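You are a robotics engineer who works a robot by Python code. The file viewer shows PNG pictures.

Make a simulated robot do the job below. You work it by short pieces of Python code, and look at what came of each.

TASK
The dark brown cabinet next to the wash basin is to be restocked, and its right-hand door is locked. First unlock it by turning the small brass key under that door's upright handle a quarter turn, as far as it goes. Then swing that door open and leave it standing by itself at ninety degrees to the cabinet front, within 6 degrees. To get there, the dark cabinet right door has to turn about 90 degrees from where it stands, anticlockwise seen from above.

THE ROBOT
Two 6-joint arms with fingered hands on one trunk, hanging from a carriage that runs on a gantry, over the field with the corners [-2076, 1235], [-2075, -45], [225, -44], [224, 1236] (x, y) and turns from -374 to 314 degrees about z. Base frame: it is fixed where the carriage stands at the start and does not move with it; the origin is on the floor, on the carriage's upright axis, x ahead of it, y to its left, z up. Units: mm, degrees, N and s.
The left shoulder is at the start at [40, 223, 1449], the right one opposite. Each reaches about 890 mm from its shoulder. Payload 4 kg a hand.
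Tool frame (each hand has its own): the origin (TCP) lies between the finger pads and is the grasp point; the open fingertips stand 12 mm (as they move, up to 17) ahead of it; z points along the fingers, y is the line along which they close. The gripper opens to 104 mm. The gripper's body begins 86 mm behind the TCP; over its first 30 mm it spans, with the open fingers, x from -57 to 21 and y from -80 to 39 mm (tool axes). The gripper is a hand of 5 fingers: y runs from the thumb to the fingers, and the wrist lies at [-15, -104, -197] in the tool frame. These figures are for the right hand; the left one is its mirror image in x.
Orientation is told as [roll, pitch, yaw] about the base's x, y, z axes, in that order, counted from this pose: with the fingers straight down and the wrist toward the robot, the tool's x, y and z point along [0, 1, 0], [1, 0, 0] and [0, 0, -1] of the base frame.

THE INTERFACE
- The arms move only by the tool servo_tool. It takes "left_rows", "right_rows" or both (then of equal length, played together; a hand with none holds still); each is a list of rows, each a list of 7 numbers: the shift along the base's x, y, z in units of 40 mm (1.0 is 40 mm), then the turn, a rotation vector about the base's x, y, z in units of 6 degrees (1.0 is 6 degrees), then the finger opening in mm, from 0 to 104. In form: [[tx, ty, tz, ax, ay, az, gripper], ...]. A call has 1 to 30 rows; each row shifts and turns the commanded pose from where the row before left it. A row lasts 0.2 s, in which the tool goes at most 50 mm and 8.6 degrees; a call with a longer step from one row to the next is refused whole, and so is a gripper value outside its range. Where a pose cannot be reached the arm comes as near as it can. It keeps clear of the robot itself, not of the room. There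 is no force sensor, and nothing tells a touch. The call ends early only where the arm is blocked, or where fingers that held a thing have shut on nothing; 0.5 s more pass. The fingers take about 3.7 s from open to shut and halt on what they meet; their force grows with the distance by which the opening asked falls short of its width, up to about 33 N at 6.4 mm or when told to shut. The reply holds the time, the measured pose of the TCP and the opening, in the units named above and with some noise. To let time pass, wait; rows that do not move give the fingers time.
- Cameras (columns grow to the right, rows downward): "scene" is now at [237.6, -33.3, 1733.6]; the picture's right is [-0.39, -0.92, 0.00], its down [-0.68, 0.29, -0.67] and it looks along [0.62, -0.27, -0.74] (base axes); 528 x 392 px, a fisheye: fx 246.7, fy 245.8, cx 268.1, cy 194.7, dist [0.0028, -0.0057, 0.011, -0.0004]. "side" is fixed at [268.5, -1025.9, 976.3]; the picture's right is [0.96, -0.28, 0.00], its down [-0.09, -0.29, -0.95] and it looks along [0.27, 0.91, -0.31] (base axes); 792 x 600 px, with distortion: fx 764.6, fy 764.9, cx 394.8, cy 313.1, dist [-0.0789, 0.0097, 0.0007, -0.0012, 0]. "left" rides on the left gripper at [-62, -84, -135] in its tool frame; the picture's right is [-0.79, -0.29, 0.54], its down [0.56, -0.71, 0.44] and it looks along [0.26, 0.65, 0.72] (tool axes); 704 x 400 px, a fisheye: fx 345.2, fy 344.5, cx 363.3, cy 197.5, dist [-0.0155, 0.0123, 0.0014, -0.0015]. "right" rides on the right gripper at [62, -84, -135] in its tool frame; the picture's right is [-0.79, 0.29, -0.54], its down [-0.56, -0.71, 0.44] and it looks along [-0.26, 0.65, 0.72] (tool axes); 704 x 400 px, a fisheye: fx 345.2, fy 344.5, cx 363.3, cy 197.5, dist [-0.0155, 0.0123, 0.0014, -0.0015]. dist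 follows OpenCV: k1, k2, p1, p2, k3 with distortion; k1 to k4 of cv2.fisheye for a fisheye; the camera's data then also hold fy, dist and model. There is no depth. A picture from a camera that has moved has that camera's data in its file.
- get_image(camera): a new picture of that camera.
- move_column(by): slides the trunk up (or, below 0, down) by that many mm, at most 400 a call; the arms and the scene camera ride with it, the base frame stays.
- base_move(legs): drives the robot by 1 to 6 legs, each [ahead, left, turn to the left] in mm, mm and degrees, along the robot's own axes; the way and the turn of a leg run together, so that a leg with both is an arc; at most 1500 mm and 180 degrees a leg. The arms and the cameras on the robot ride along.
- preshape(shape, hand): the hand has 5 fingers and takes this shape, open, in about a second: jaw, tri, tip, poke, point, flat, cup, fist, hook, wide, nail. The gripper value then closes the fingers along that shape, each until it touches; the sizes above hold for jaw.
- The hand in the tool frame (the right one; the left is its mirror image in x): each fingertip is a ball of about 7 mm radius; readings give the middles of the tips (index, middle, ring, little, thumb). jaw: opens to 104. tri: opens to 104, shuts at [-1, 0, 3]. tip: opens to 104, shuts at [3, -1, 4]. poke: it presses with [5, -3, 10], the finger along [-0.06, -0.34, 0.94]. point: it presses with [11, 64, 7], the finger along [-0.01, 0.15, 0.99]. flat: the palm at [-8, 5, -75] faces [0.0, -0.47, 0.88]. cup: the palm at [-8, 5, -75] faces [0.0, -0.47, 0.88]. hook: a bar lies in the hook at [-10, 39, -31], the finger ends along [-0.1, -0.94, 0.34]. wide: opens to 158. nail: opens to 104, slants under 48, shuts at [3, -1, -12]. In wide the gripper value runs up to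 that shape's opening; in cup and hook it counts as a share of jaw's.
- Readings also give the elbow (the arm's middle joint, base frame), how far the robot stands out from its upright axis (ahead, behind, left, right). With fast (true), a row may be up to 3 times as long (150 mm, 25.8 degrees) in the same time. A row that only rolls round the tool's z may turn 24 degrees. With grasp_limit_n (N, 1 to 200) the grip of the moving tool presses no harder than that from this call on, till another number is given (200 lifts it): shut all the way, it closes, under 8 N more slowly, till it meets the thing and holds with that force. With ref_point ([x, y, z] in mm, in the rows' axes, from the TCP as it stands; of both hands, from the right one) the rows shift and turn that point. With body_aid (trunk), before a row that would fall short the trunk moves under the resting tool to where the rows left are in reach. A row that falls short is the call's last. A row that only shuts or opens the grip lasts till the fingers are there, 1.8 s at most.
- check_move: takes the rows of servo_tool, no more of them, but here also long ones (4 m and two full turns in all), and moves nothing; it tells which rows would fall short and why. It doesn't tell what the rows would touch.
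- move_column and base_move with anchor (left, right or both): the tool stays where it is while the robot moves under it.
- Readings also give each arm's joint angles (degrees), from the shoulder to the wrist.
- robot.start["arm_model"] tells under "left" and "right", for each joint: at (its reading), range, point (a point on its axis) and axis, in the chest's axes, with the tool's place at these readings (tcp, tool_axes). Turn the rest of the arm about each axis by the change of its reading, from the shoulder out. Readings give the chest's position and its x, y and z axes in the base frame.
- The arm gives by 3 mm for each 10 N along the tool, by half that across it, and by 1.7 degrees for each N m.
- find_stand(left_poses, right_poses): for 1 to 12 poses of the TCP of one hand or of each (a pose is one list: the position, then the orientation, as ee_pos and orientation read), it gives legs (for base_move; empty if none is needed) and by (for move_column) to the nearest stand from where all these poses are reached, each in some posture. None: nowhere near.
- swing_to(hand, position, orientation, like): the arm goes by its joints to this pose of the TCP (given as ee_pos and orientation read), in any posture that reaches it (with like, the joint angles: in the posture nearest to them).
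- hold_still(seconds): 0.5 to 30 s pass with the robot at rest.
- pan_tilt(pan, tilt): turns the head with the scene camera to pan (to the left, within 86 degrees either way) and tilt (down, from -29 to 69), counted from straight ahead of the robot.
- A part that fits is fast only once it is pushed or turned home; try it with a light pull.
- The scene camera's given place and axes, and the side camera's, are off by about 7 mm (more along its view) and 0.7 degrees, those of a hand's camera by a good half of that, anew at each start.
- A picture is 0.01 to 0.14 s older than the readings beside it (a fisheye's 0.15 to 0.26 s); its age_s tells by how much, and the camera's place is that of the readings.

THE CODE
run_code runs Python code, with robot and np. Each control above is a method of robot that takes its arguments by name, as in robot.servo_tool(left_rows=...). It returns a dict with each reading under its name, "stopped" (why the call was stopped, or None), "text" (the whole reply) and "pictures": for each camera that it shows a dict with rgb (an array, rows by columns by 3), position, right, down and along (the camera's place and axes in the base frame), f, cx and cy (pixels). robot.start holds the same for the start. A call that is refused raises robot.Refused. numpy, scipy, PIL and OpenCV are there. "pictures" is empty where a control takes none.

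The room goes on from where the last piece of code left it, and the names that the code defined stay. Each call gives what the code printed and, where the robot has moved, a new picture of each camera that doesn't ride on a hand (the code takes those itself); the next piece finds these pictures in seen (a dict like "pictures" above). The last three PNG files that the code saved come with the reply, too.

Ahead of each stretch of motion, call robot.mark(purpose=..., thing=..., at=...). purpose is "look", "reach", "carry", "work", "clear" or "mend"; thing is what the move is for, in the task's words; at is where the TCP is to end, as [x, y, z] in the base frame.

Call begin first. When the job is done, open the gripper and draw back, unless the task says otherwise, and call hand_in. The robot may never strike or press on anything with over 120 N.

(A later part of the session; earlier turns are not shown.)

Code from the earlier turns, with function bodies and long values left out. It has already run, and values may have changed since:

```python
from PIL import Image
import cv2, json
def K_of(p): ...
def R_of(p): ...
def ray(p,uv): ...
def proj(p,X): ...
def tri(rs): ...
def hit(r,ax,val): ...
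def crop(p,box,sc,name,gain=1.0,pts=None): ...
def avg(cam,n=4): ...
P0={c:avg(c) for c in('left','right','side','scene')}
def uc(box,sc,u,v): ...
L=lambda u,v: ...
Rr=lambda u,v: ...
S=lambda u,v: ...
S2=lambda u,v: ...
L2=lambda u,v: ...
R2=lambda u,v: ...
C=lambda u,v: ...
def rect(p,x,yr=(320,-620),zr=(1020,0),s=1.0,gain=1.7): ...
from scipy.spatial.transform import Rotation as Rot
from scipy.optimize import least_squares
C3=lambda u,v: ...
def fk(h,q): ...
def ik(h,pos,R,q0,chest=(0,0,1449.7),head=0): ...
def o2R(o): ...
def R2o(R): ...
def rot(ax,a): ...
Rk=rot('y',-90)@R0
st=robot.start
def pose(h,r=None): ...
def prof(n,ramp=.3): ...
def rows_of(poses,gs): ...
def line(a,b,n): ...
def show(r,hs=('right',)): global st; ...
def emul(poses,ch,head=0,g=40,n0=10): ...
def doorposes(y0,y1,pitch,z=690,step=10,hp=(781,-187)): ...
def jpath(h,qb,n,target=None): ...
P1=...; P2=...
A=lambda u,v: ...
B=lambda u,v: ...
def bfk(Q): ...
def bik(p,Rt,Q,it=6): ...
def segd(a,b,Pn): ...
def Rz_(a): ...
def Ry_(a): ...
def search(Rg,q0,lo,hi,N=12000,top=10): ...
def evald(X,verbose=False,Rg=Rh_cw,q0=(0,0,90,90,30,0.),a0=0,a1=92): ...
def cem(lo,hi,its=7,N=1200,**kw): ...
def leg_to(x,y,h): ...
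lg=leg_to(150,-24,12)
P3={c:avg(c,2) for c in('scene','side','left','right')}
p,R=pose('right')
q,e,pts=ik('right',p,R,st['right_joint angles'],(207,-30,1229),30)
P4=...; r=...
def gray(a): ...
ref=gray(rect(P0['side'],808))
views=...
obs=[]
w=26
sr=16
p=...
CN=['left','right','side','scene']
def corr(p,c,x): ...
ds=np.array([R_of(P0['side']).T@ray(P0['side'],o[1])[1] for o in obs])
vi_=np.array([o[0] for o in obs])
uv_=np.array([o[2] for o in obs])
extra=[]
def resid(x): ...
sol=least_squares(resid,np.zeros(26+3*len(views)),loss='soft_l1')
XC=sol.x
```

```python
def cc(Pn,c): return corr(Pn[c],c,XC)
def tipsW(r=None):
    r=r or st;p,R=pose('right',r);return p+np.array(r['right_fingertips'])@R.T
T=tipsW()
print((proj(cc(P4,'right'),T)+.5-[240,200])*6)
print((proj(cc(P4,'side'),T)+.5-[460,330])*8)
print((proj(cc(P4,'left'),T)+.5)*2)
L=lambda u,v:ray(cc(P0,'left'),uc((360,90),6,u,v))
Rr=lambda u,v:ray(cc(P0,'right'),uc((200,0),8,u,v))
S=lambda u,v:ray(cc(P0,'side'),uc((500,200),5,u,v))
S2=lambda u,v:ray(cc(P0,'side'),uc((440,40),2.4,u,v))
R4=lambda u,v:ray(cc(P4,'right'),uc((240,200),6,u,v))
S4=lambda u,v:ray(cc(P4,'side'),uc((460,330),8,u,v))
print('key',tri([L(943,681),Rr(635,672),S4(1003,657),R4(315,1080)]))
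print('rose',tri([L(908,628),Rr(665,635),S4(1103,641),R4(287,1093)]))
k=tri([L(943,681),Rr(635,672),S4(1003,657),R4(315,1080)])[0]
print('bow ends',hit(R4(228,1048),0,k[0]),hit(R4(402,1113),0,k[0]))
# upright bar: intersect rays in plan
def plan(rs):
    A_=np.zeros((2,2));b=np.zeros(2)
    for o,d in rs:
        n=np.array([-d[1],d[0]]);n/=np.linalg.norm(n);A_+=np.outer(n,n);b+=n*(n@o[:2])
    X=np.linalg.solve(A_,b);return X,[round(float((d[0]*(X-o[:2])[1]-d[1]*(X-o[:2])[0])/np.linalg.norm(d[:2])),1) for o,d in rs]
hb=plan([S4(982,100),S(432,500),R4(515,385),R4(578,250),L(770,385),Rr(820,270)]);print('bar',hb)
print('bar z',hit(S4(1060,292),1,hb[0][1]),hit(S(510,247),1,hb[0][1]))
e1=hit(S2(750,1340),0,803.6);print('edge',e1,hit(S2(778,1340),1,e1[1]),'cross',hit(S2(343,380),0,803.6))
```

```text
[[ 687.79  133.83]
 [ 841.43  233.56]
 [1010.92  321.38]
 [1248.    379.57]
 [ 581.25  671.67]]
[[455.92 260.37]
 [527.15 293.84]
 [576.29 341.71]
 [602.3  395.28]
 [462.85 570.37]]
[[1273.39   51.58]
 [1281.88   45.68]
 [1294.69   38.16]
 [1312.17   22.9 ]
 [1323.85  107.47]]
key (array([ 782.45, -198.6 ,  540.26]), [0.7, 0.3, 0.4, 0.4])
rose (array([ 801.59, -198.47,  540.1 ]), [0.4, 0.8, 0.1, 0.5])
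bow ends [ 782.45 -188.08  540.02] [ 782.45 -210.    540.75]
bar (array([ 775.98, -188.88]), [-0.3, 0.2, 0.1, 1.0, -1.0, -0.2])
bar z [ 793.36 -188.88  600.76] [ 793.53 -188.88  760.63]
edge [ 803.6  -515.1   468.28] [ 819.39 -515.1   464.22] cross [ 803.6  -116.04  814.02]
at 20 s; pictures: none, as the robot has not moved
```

```python
KEY=np.array([782.4,-198.6,540.2])
def bez(ctrl,Ra,Rb,n,rend=1.0,rstart=0.0):
    ctrl=[np.array(c,float) for c in ctrl];rv=Rot.from_matrix(Rb@Ra.T).as_rotvec();out=[]
    for s_ in prof(n):
        c=ctrl
        while len(c)>1:c=[c[i]*(1-s_)+c[i+1]*s_ for i in range(len(c)-1)]
        u=np.clip((s_-rstart)/(rend-rstart),0,1)
        out.append((c[0],Rot.from_rotvec(rv*u).as_matrix()@Ra))
    return out
G=KEY+[-3.2,1.6,0.5]
p,R=pose('right')
ps=bez([p,[690,G[1],545],[715,G[1],G[2]],G],R,Rk,10,.8)
rr=rows_of(ps,26)
t=robot.check_move(right_rows=rr)['text'];print(t)
if t.startswith('every'):
    robot.mark(purpose='reach',thing='small brass key of the right-hand door',at=[float(x) for x in G])
    r=robot.servo_tool(right_rows=rr);show(r)
    print(tipsW()-KEY)
    P5={c:avg(c,3) for c in('side','left','right')}
    crop(P5['right'],(260,200,440,350),6,'r.png',1.8,proj(cc(P5,'right'),np.r_[[KEY],tipsW()]))
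    crop(P5['side'],(520,350,640,450),8,'s.png',1.6)
    crop(P5['left'],(590,50,690,130),10,'l.png',1.6)
```

```text
every row is in reach
right fingertips at the last pose, as now bent (base frame): [[783.0, -190.0, 565.0], [783.0, -208.0, 565.0], [779.0, -226.0, 565.0], [767.0, -247.0, 566.0], [782.0, -198.0, 514.0]]
stopped None t 22.7 chest [207.9, -31.0, 989.1] [209.5, -29.3, 30.0]
right [780.0, -198.3, 539.8] [101.2, -89.8, -101.1] w 25.9 q [-10.6, 7.6, 0.0, 67.5, 31.0, 74.3, -23.0] elb [348.5, -262.5, 649.3]
[[  1.47   7.34  20.03]
 [  1.5   -9.66  19.57]
 [ -2.87 -27.27  19.11]
 [-14.43 -47.79  20.23]
 [  0.91   0.97 -20.6 ]]
at 23 s; pictures: scene, side, r.png, s.png, l.png
```

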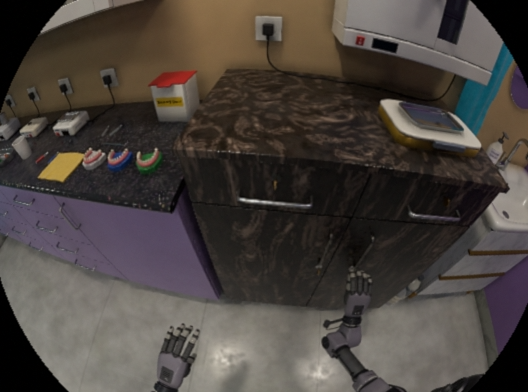

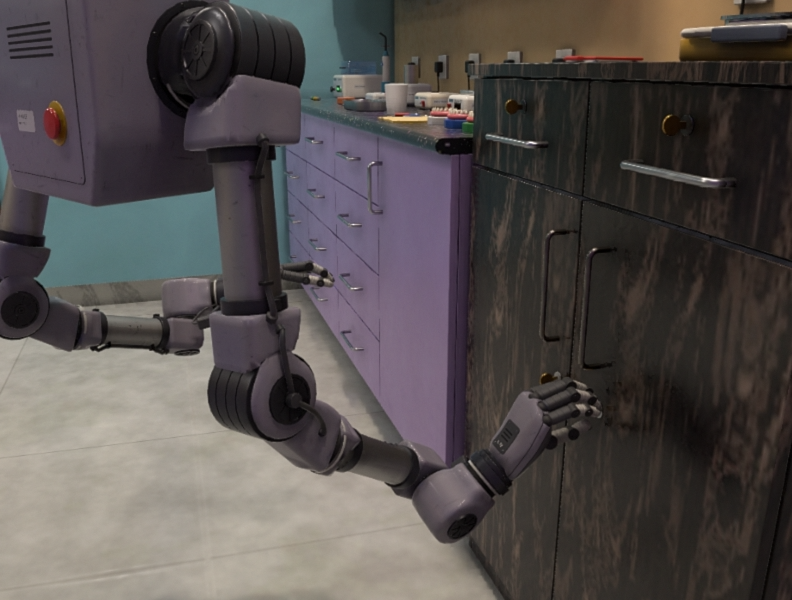

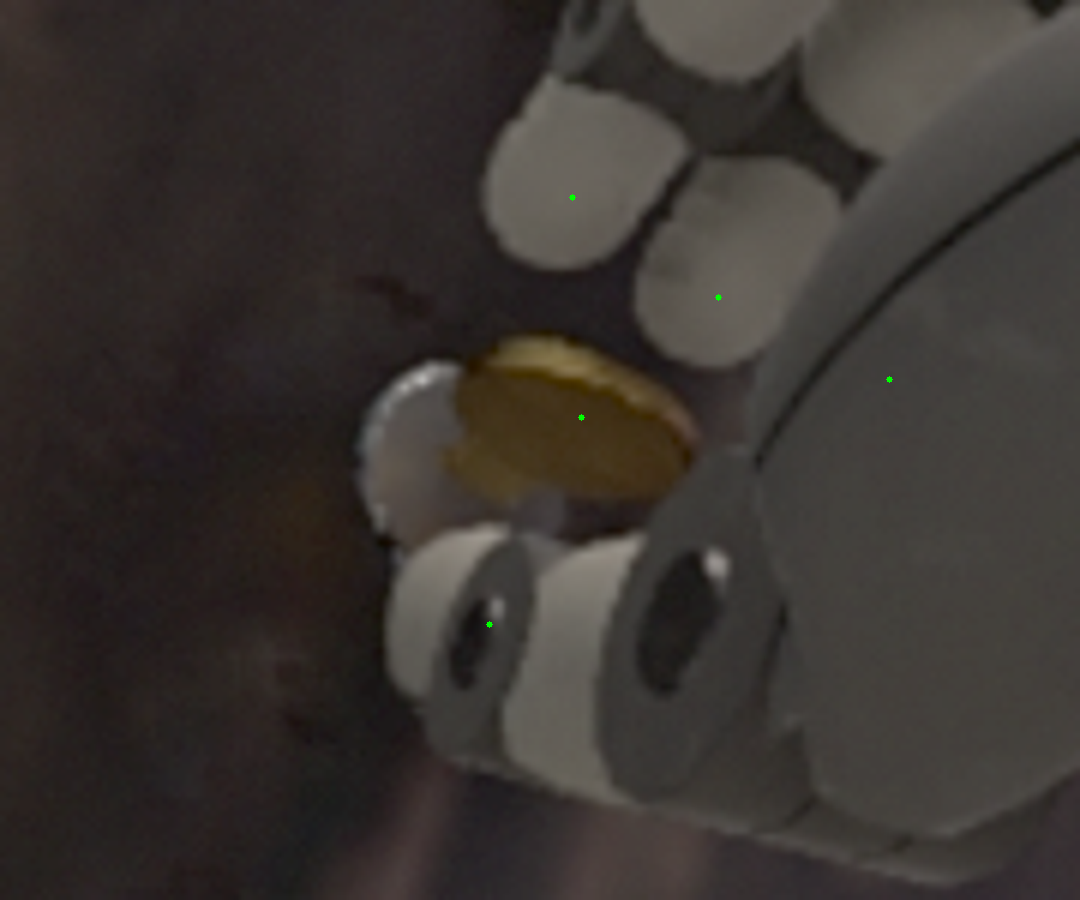

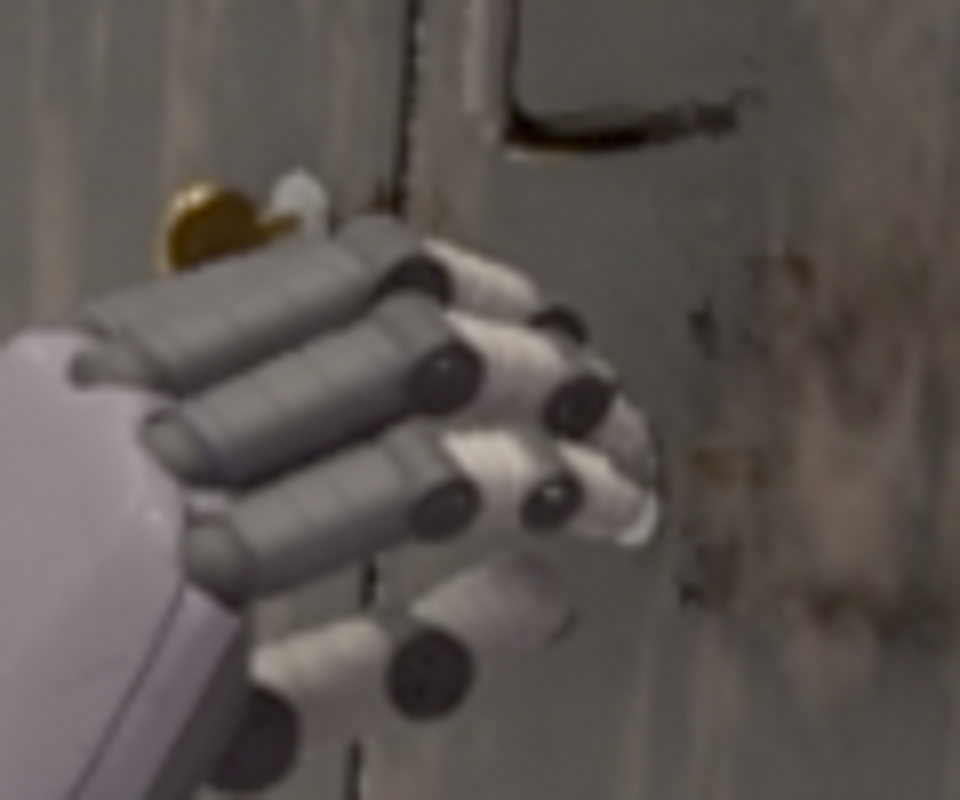

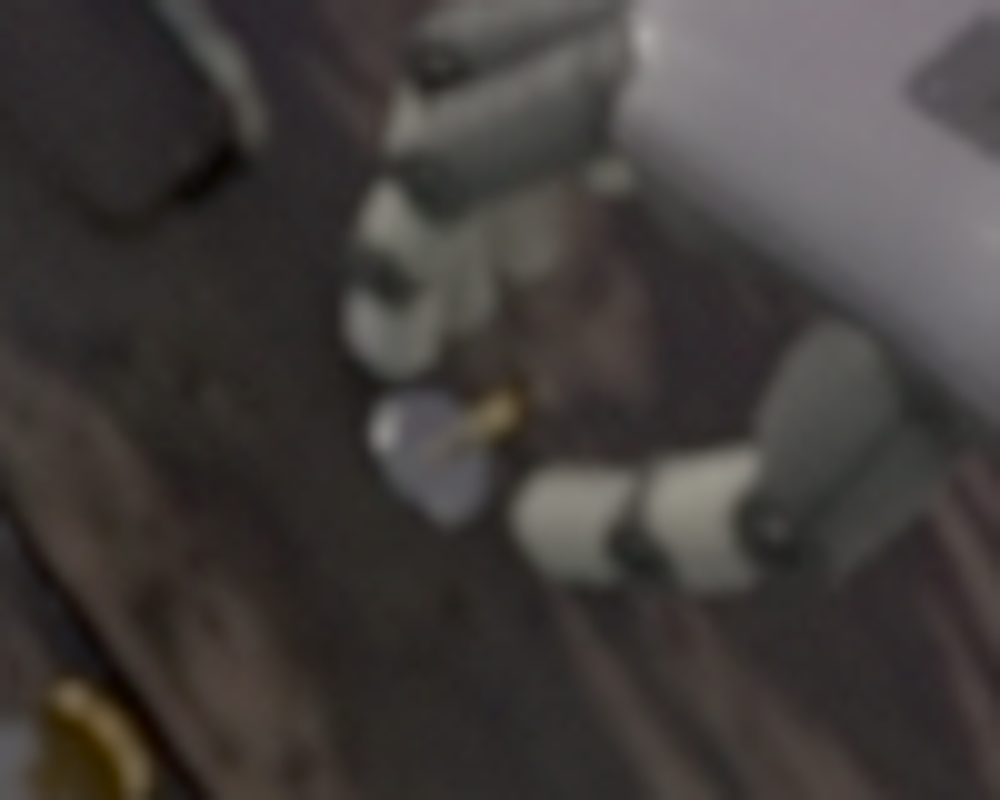

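```python
robot.mark(purpose='work',thing='small brass key: turn a quarter turn',at=[float(x) for x in G])
r=robot.servo_tool(right_rows=[[-1/40,1/40,0.5/40,0,0,0,0],[0,0,0,0,0,0,0]],grasp_limit_n=10);show(r)
print(tipsW()-KEY)
P6={c:avg(c,3) for c in('side','left','right')};st6=st
def disc(a,r_=11): 
    t=np.linspace(0,2*np.pi,24,endpoint=False)
    return KEY+np.c_[r_*np.cos(t),r_*np.sin(t),np.full(24,-1.5)]@rot('x',a).T
crop(P6['right'],(280,220,420,340),7,'a.png',1.8,proj(cc(P6,'right'),disc(0)))
def keyturn(da,n):
    p,R=pose('right')
    return [(KEY+rot('x',da*s_)@(p-KEY),rot('x',da*s_)@R) for s_ in prof(n)]
if r['right_width']<8:
    r=robot.servo_tool(right_rows=rows_of(keyturn(12,4),0));show(r)
    print(np.array(r['right_fingertips']), np.degrees(Rot.from_matrix(pose('right')[1]@Rk.T).as_rotvec()))
    P7={c:avg(c,3) for c in('side','left','right')}
    crop(P7['right'],(280,220,420,340),7,'b.png',1.8,proj(cc(P7,'right'),disc(12)))
    crop(P7['left'],(590,50,690,130),10,'l.png',1.6)
```

```text
stopped None t 23.6 chest [207.8, -31.3, 989.1] [209.5, -29.3, 30.0]
right [778.6, -197.9, 540.8] [75.3, -89.9, -75.4] w 6.5 q [-10.9, 7.5, 0.0, 67.8, 30.9, 74.2, -23.2] elb [346.2, -257.7, 647.1]
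[[  0.52   6.47  12.31]
 [  0.19  -9.43  11.68]
 [ -3.44 -26.52  10.25]
 [-15.57 -44.    11.93]
 [ -1.61   0.72 -10.9 ]]
stopped None t 24.8 chest [207.7, -31.1, 989.0] [209.5, -29.3, 30.0]
right [778.7, -197.7, 540.4] [90.3, -78.1, -90.5] w 0.5 q [-9.6, 5.8, 0.0, 68.3, 36.4, 75.5, -17.0] elb [348.4, -243.8, 648.3]
[[  6.4   6.1   2.9]
 [ -9.6   6.7   4.9]
 [-25.3   1.    0.1]
 [-44.3   3.1 -12.2]
 [  0.   -6.2   3.3]] [11.9  -0.08 -0.2 ]
at 25 s; pictures: scene, side, a.png, b.png, l.png
```

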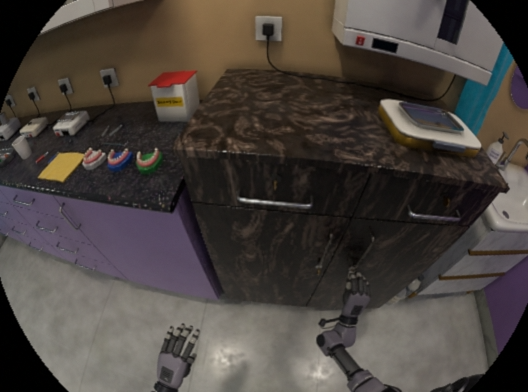

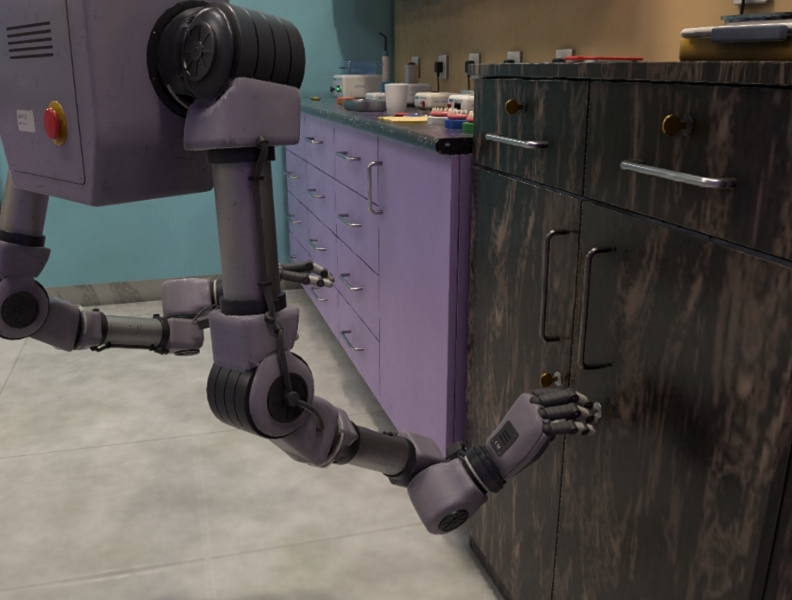

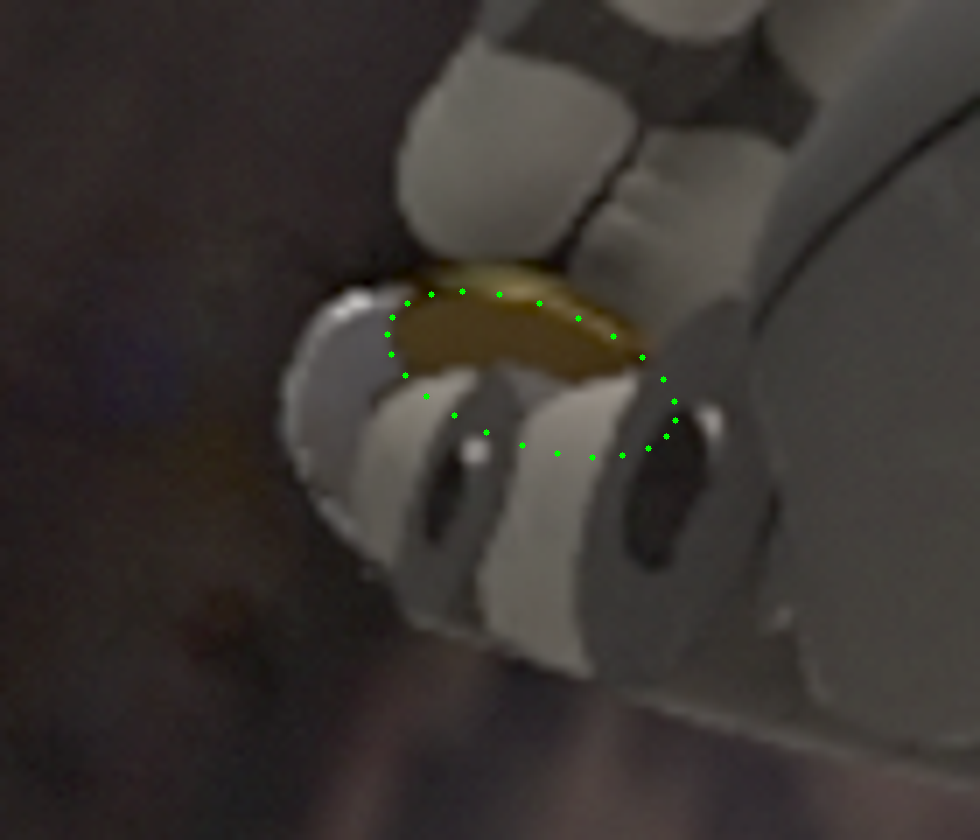

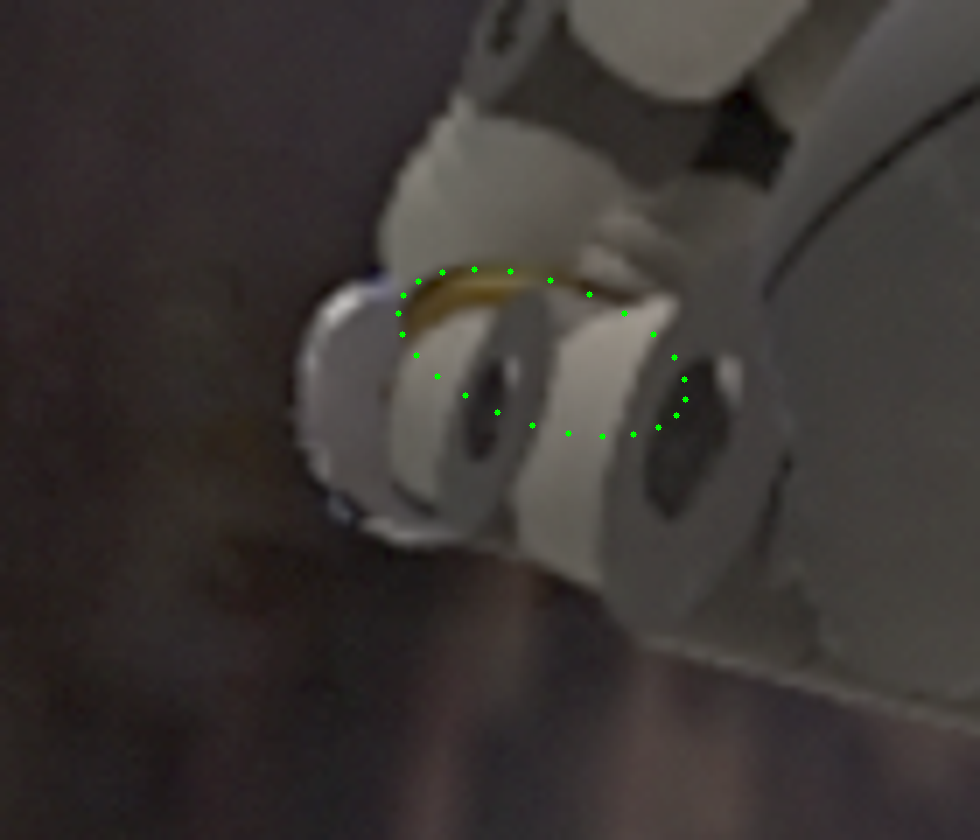

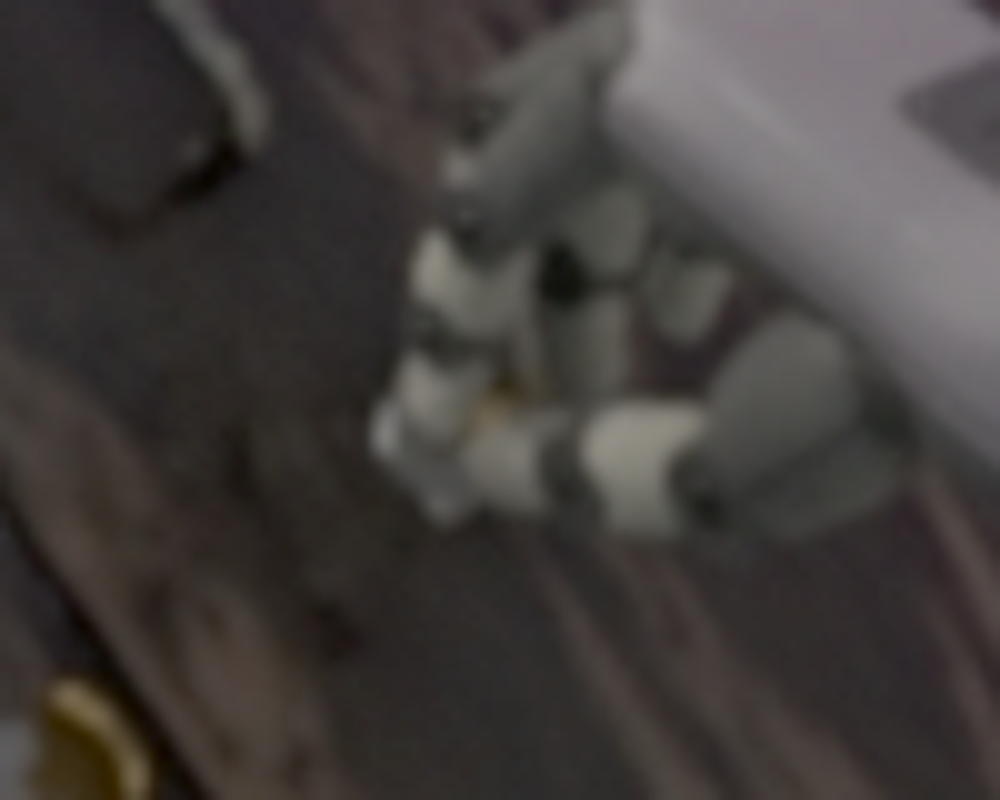

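```python
def ring(a,zz,r_=11):
    t=np.linspace(0,2*np.pi,40,endpoint=False)
    return KEY+np.c_[r_*np.cos(t),r_*np.sin(t),np.full(40,zz)]@rot('x',a).T
def rose():
    t=np.linspace(0,2*np.pi,40,endpoint=False)
    return np.array([801.6,KEY[1],KEY[2]])+np.c_[0*t,11.5*np.cos(t),11.5*np.sin(t)]
def panel(Pn,a,box=(312,240,392,310),sc=8,c='right'):
    im=np.array(Image.fromarray((np.clip((Pn[c]['rgb']/255.)**(1/2.),0,1)*255).astype(np.uint8)).crop(box).resize(((box[2]-box[0])*sc,(box[3]-box[1])*sc),Image.BICUBIC))
    if a is not None:
        for X,col in((ring(a,-1.5),(0,255,0)),(ring(a,1.5),(255,0,0)),(rose(),(0,120,255))):
            for u,v in proj(cc(Pn,c),X): cv2.circle(im,(int(round((u+.5-box[0])*sc)),int(round((v+.5-box[1])*sc))),2,col,-1)
    return im
P7={c:avg(c,6) for c in('side','left','right')}
Image.fromarray(np.vstack([np.hstack([panel(P6,0),panel(P7,None)]),np.hstack([panel(P7,0),panel(P7,12)])])).save('a.png')
```

```text
at 25 s; pictures: a.png
```

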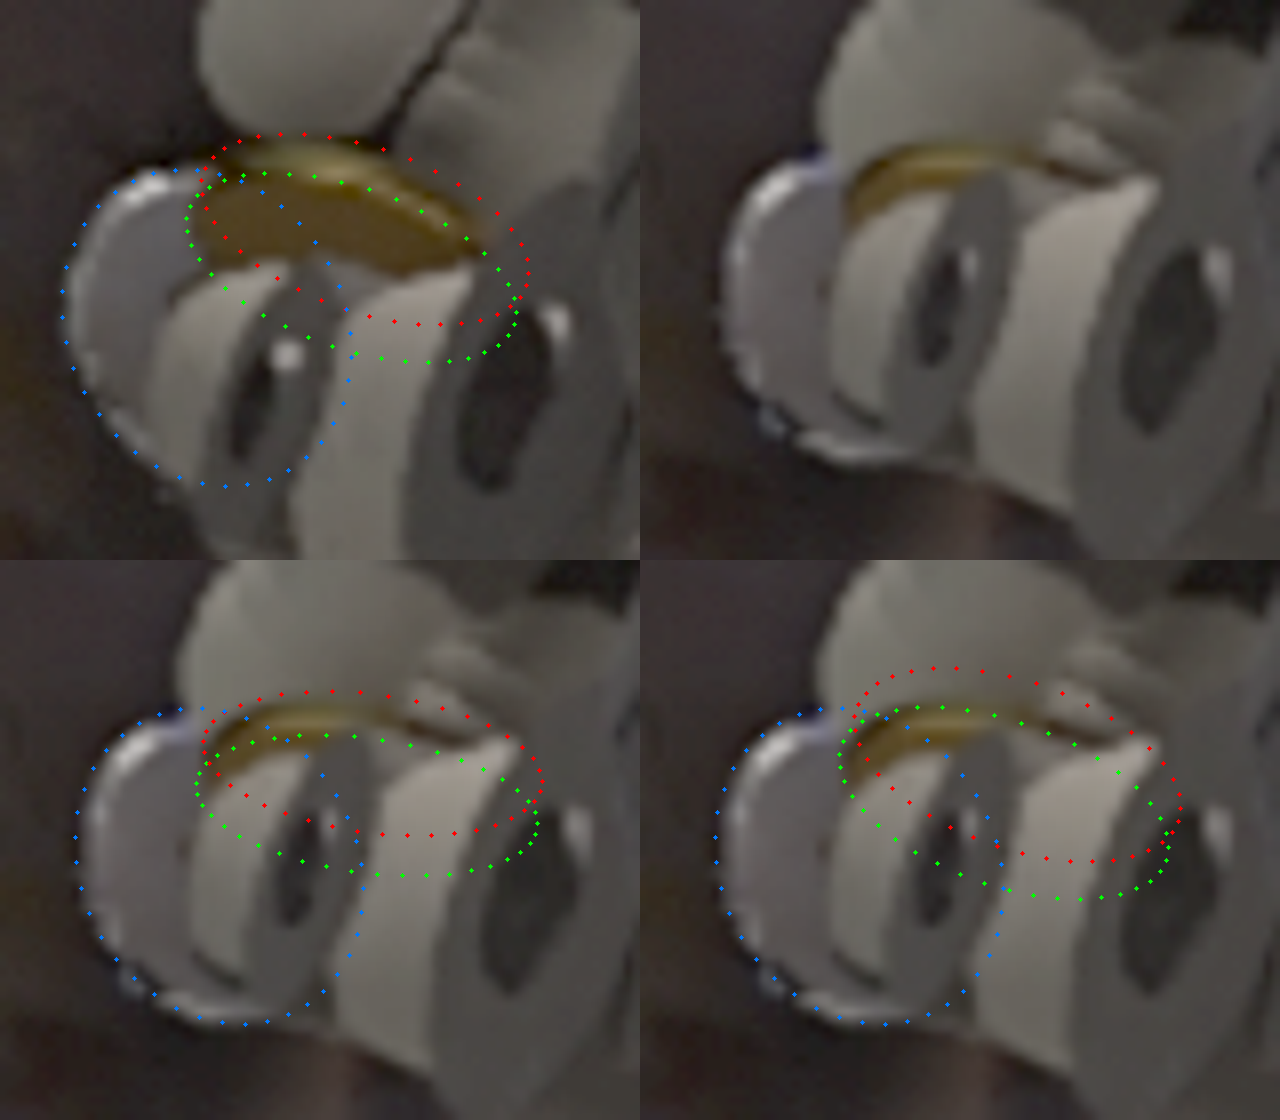

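```python
rr=rows_of(keyturn(-36,7),0)
r=robot.servo_tool(right_rows=rr);show(r)
print(np.array(r['right_fingertips']), np.degrees(Rot.from_matrix(pose('right')[1]@Rk.T).as_rotvec()))
P8={c:avg(c,5) for c in('side','left','right')}
Image.fromarray(np.vstack([np.hstack([panel(P8,None),panel(P8,0)]),np.hstack([panel(P8,-12),panel(P8,-24)])])).save('a.png')
crop(P8['side'],(520,350,640,450),8,'s.png',1.6)
```

```text
stopped None t 26.4 chest [207.9, -31.7, 989.3] [209.5, -29.3, 30.0]
right [777.3, -197.1, 541.3] [-90.2, -66.3, 90.1] w 0.3 q [-14.6, 11.5, 0.0, 69.8, 21.1, 68.3, -36.3] elb [340.1, -290.6, 654.4]
[[  6.5  10.    4.1]
 [-10.3   3.    2. ]
 [-25.3   1.    0.1]
 [-44.3   3.1 -12.2]
 [  1.   -6.5   3.5]] [-23.7   -0.06  -0.1 ]
at 26 s; pictures: scene, side, a.png, s.png
```

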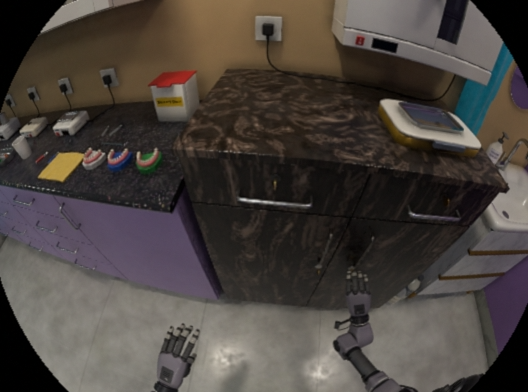

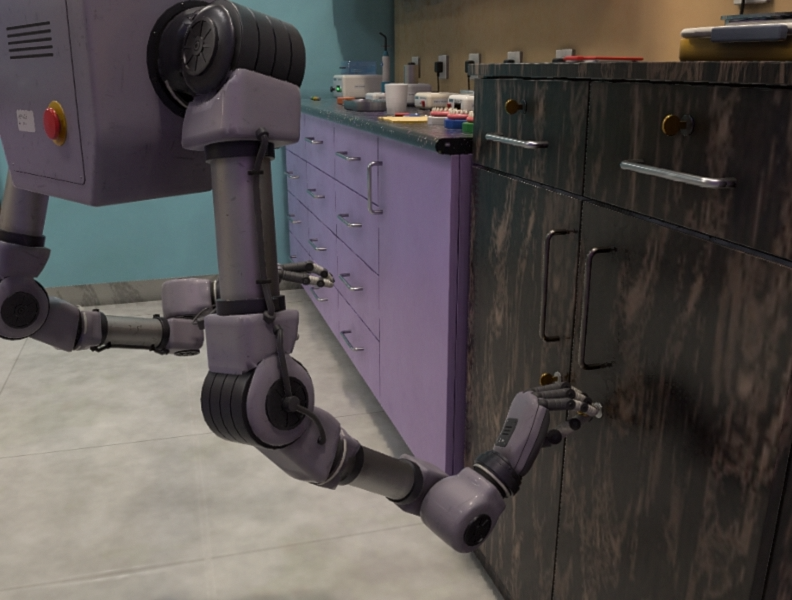

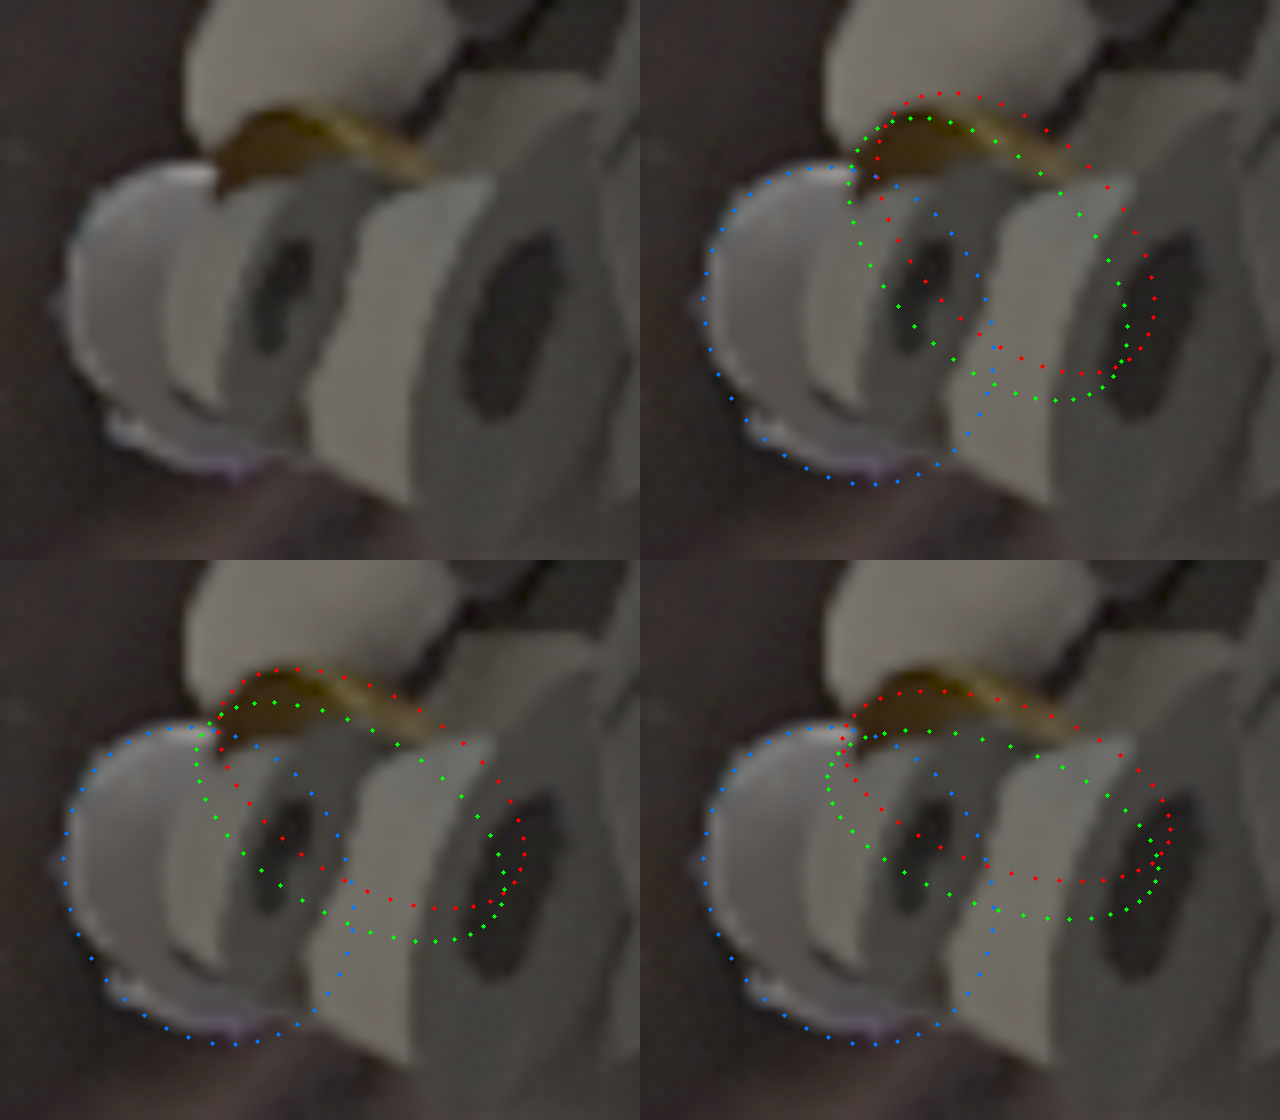

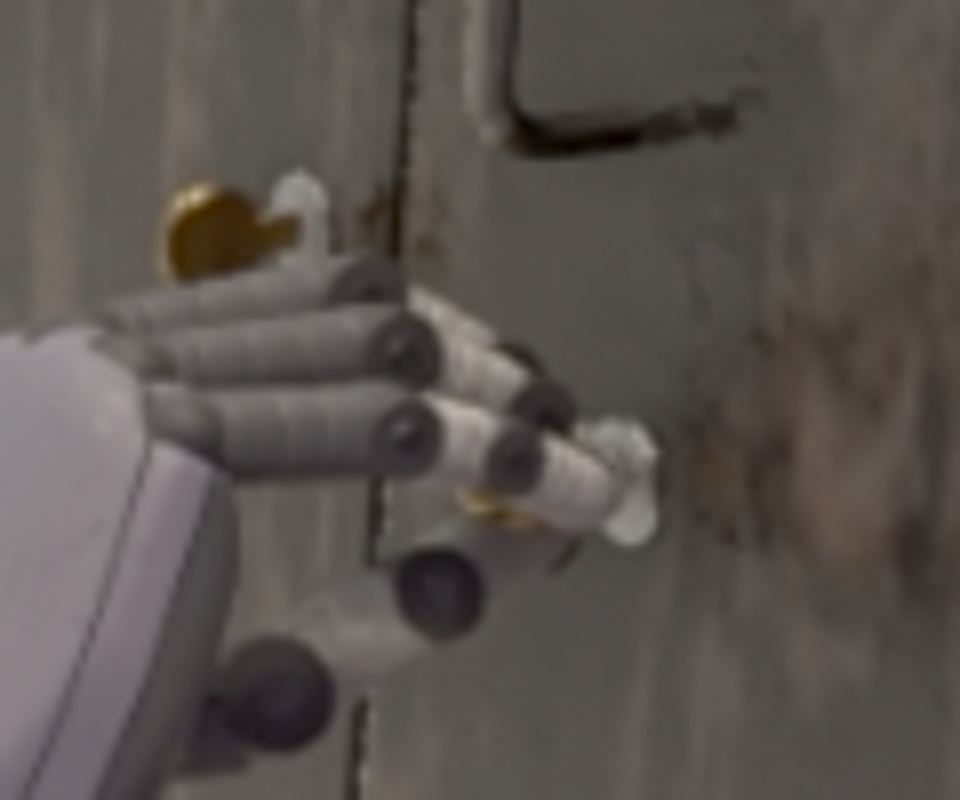

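```python
def keyinfo():
    f=np.array(st['right_fingertips']);a=np.degrees(Rot.from_matrix(pose('right')[1]@Rk.T).as_rotvec())
    print(f[[0,1,4]].tolist(),'hand',a,'key by tips',round(a[0]+np.degrees(np.arctan2(f[0,1]-f[1,1],f[0,0]-f[1,0])),1))
r=robot.servo_tool(right_rows=rows_of(keyturn(-12,4),0),grasp_limit_n=26);show(r);keyinfo()
P9={c:avg(c,5) for c in('side','left','right')}
Image.fromarray(np.vstack([np.hstack([panel(P9,None),panel(P9,0)]),np.hstack([panel(P9,-12),panel(P9,-24)])])).save('a.png')
crop(P9['side'],(520,350,640,450),8,'s.png',1.6)
```

```text
stopped None t 27.7 chest [207.8, -31.7, 989.2] [209.5, -29.3, 30.0]
right [778.2, -197.6, 539.6] [-89.8, -54.4, 89.7] w 0.0 q [-17.2, 13.6, 0.0, 73.0, 17.3, 62.9, -43.5] elb [331.9, -306.5, 659.4]
[[6.5, 11.1, 4.7], [-10.3, 2.4, 1.3], [2.2, -4.9, 2.0]] hand [-35.6    0.16  -0.1 ] key by tips -8.2
at 28 s; pictures: scene, side, a.png, s.png
```

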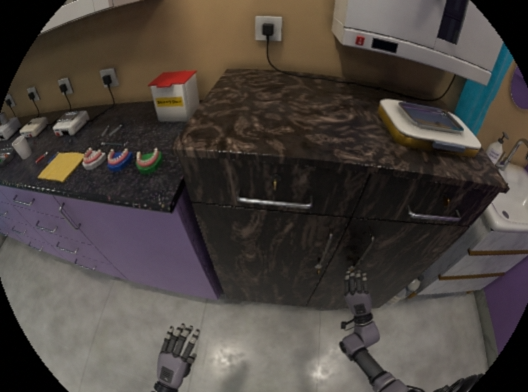

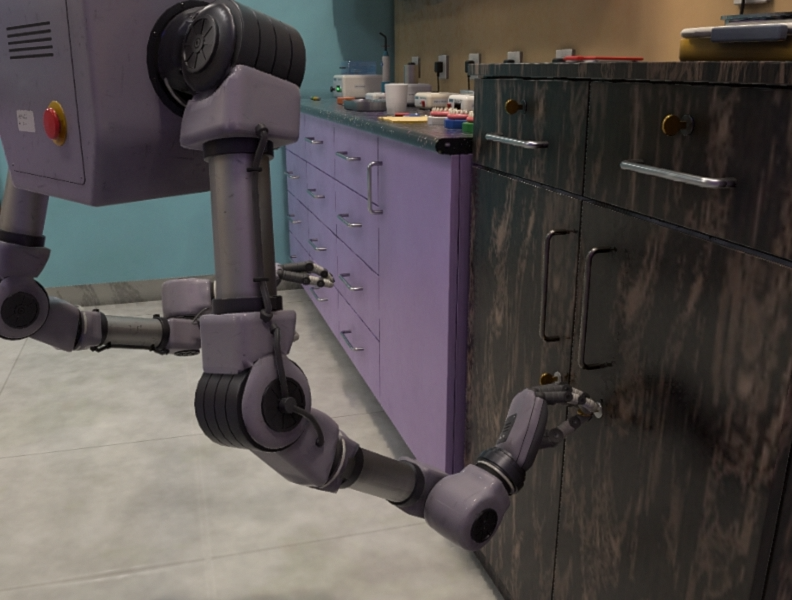

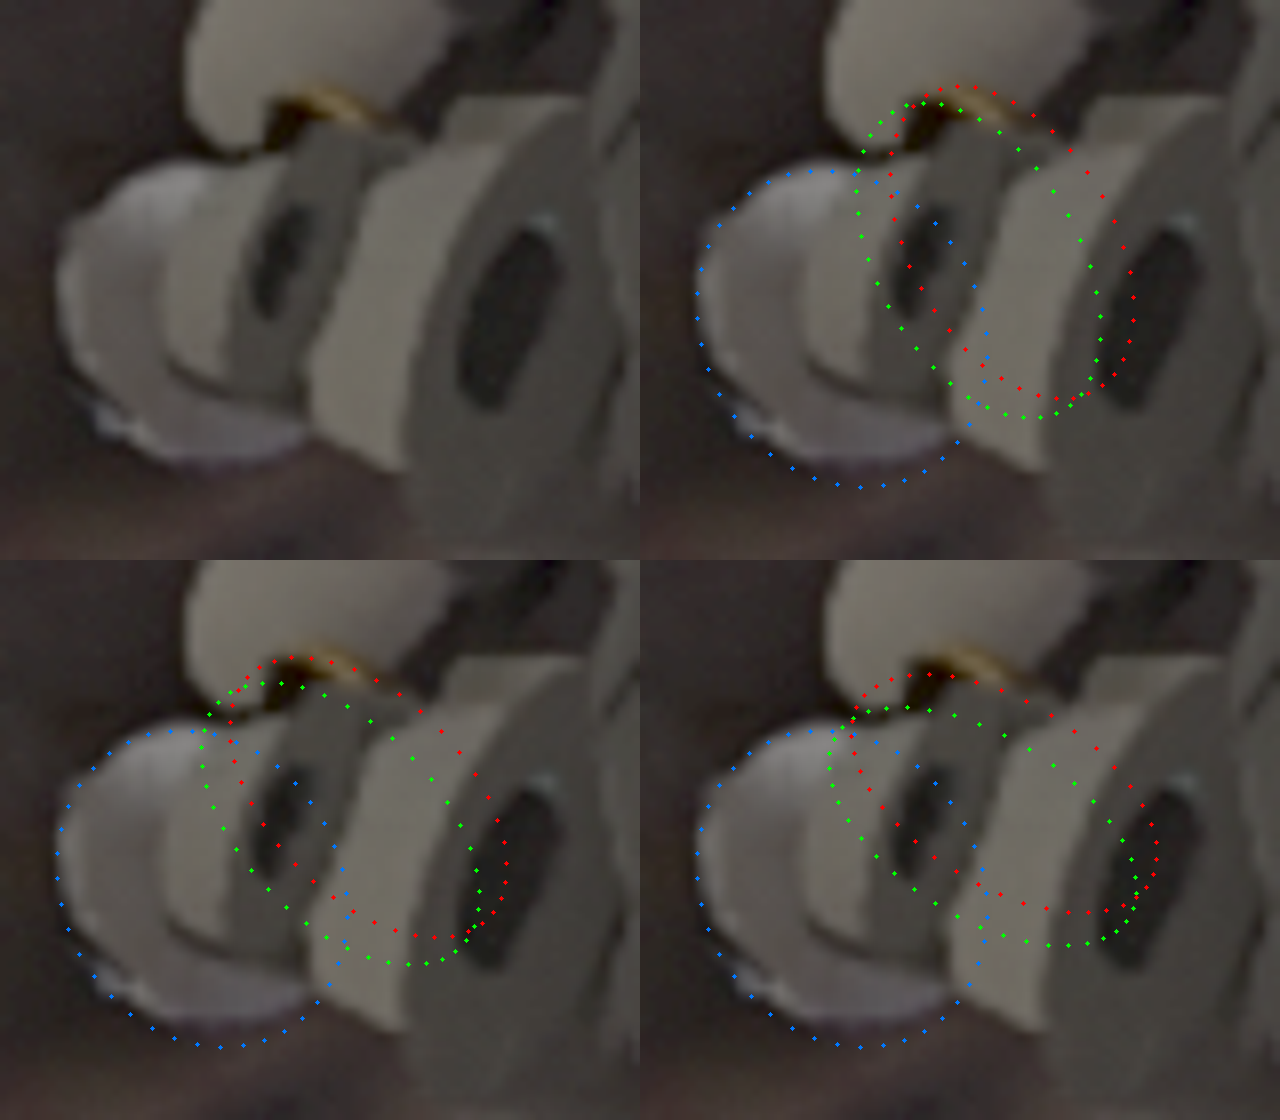

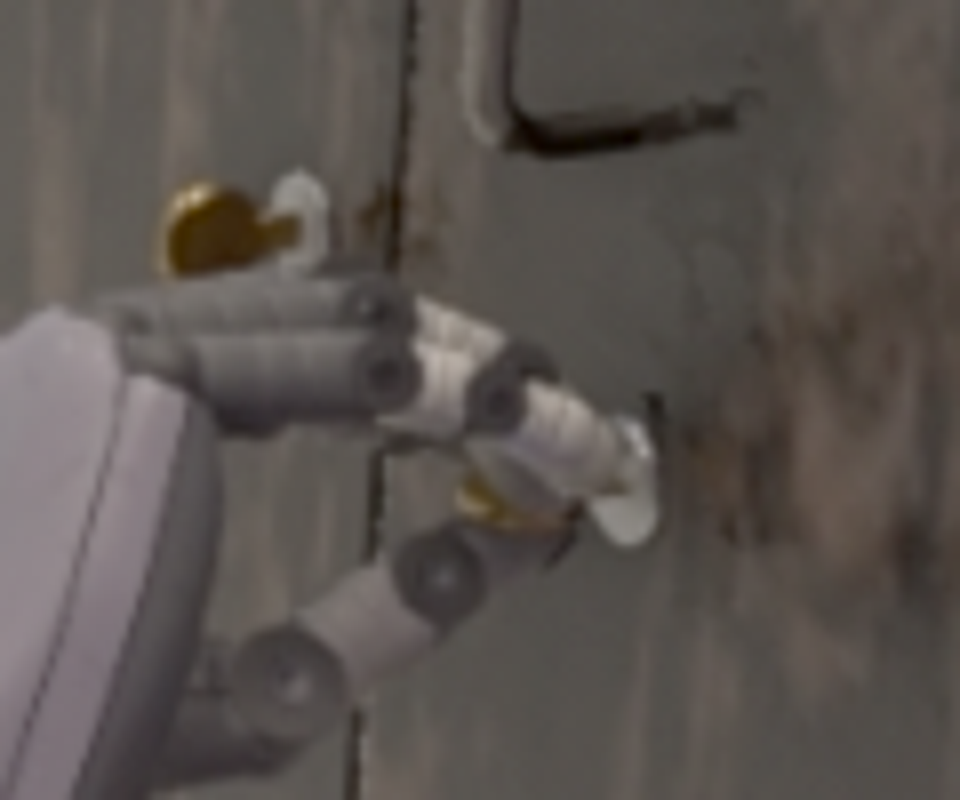

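```python
r=robot.servo_tool(right_rows=rows_of(keyturn(72,12),0));show(r);keyinfo()
P10={c:avg(c,5) for c in('side','left','right')}
Image.fromarray(np.vstack([np.hstack([panel(P10,None),panel(P10,0)]),np.hstack([panel(P10,15),panel(P10,30)])])).save('a.png')
crop(P10['left'],(590,50,690,130),10,'l.png',1.6)
```

```text
stopped None t 30.6 chest [206.6, -28.7, 989.6] [209.5, -29.3, 30.0]
right [778.9, -193.4, 542.9] [90.5, -53.8, -90.3] w 0.0 q [-9.1, 2.8, 0.0, 74.8, 49.5, 74.0, -6.9] elb [340.1, -231.7, 644.3]
[[6.2, 5.6, 2.6], [-9.0, 6.2, 4.1], [-0.3, -1.6, 0.6]] hand [36.2  -0.25  0.19] key by tips 33.9
at 31 s; pictures: scene, side, a.png, l.png
```

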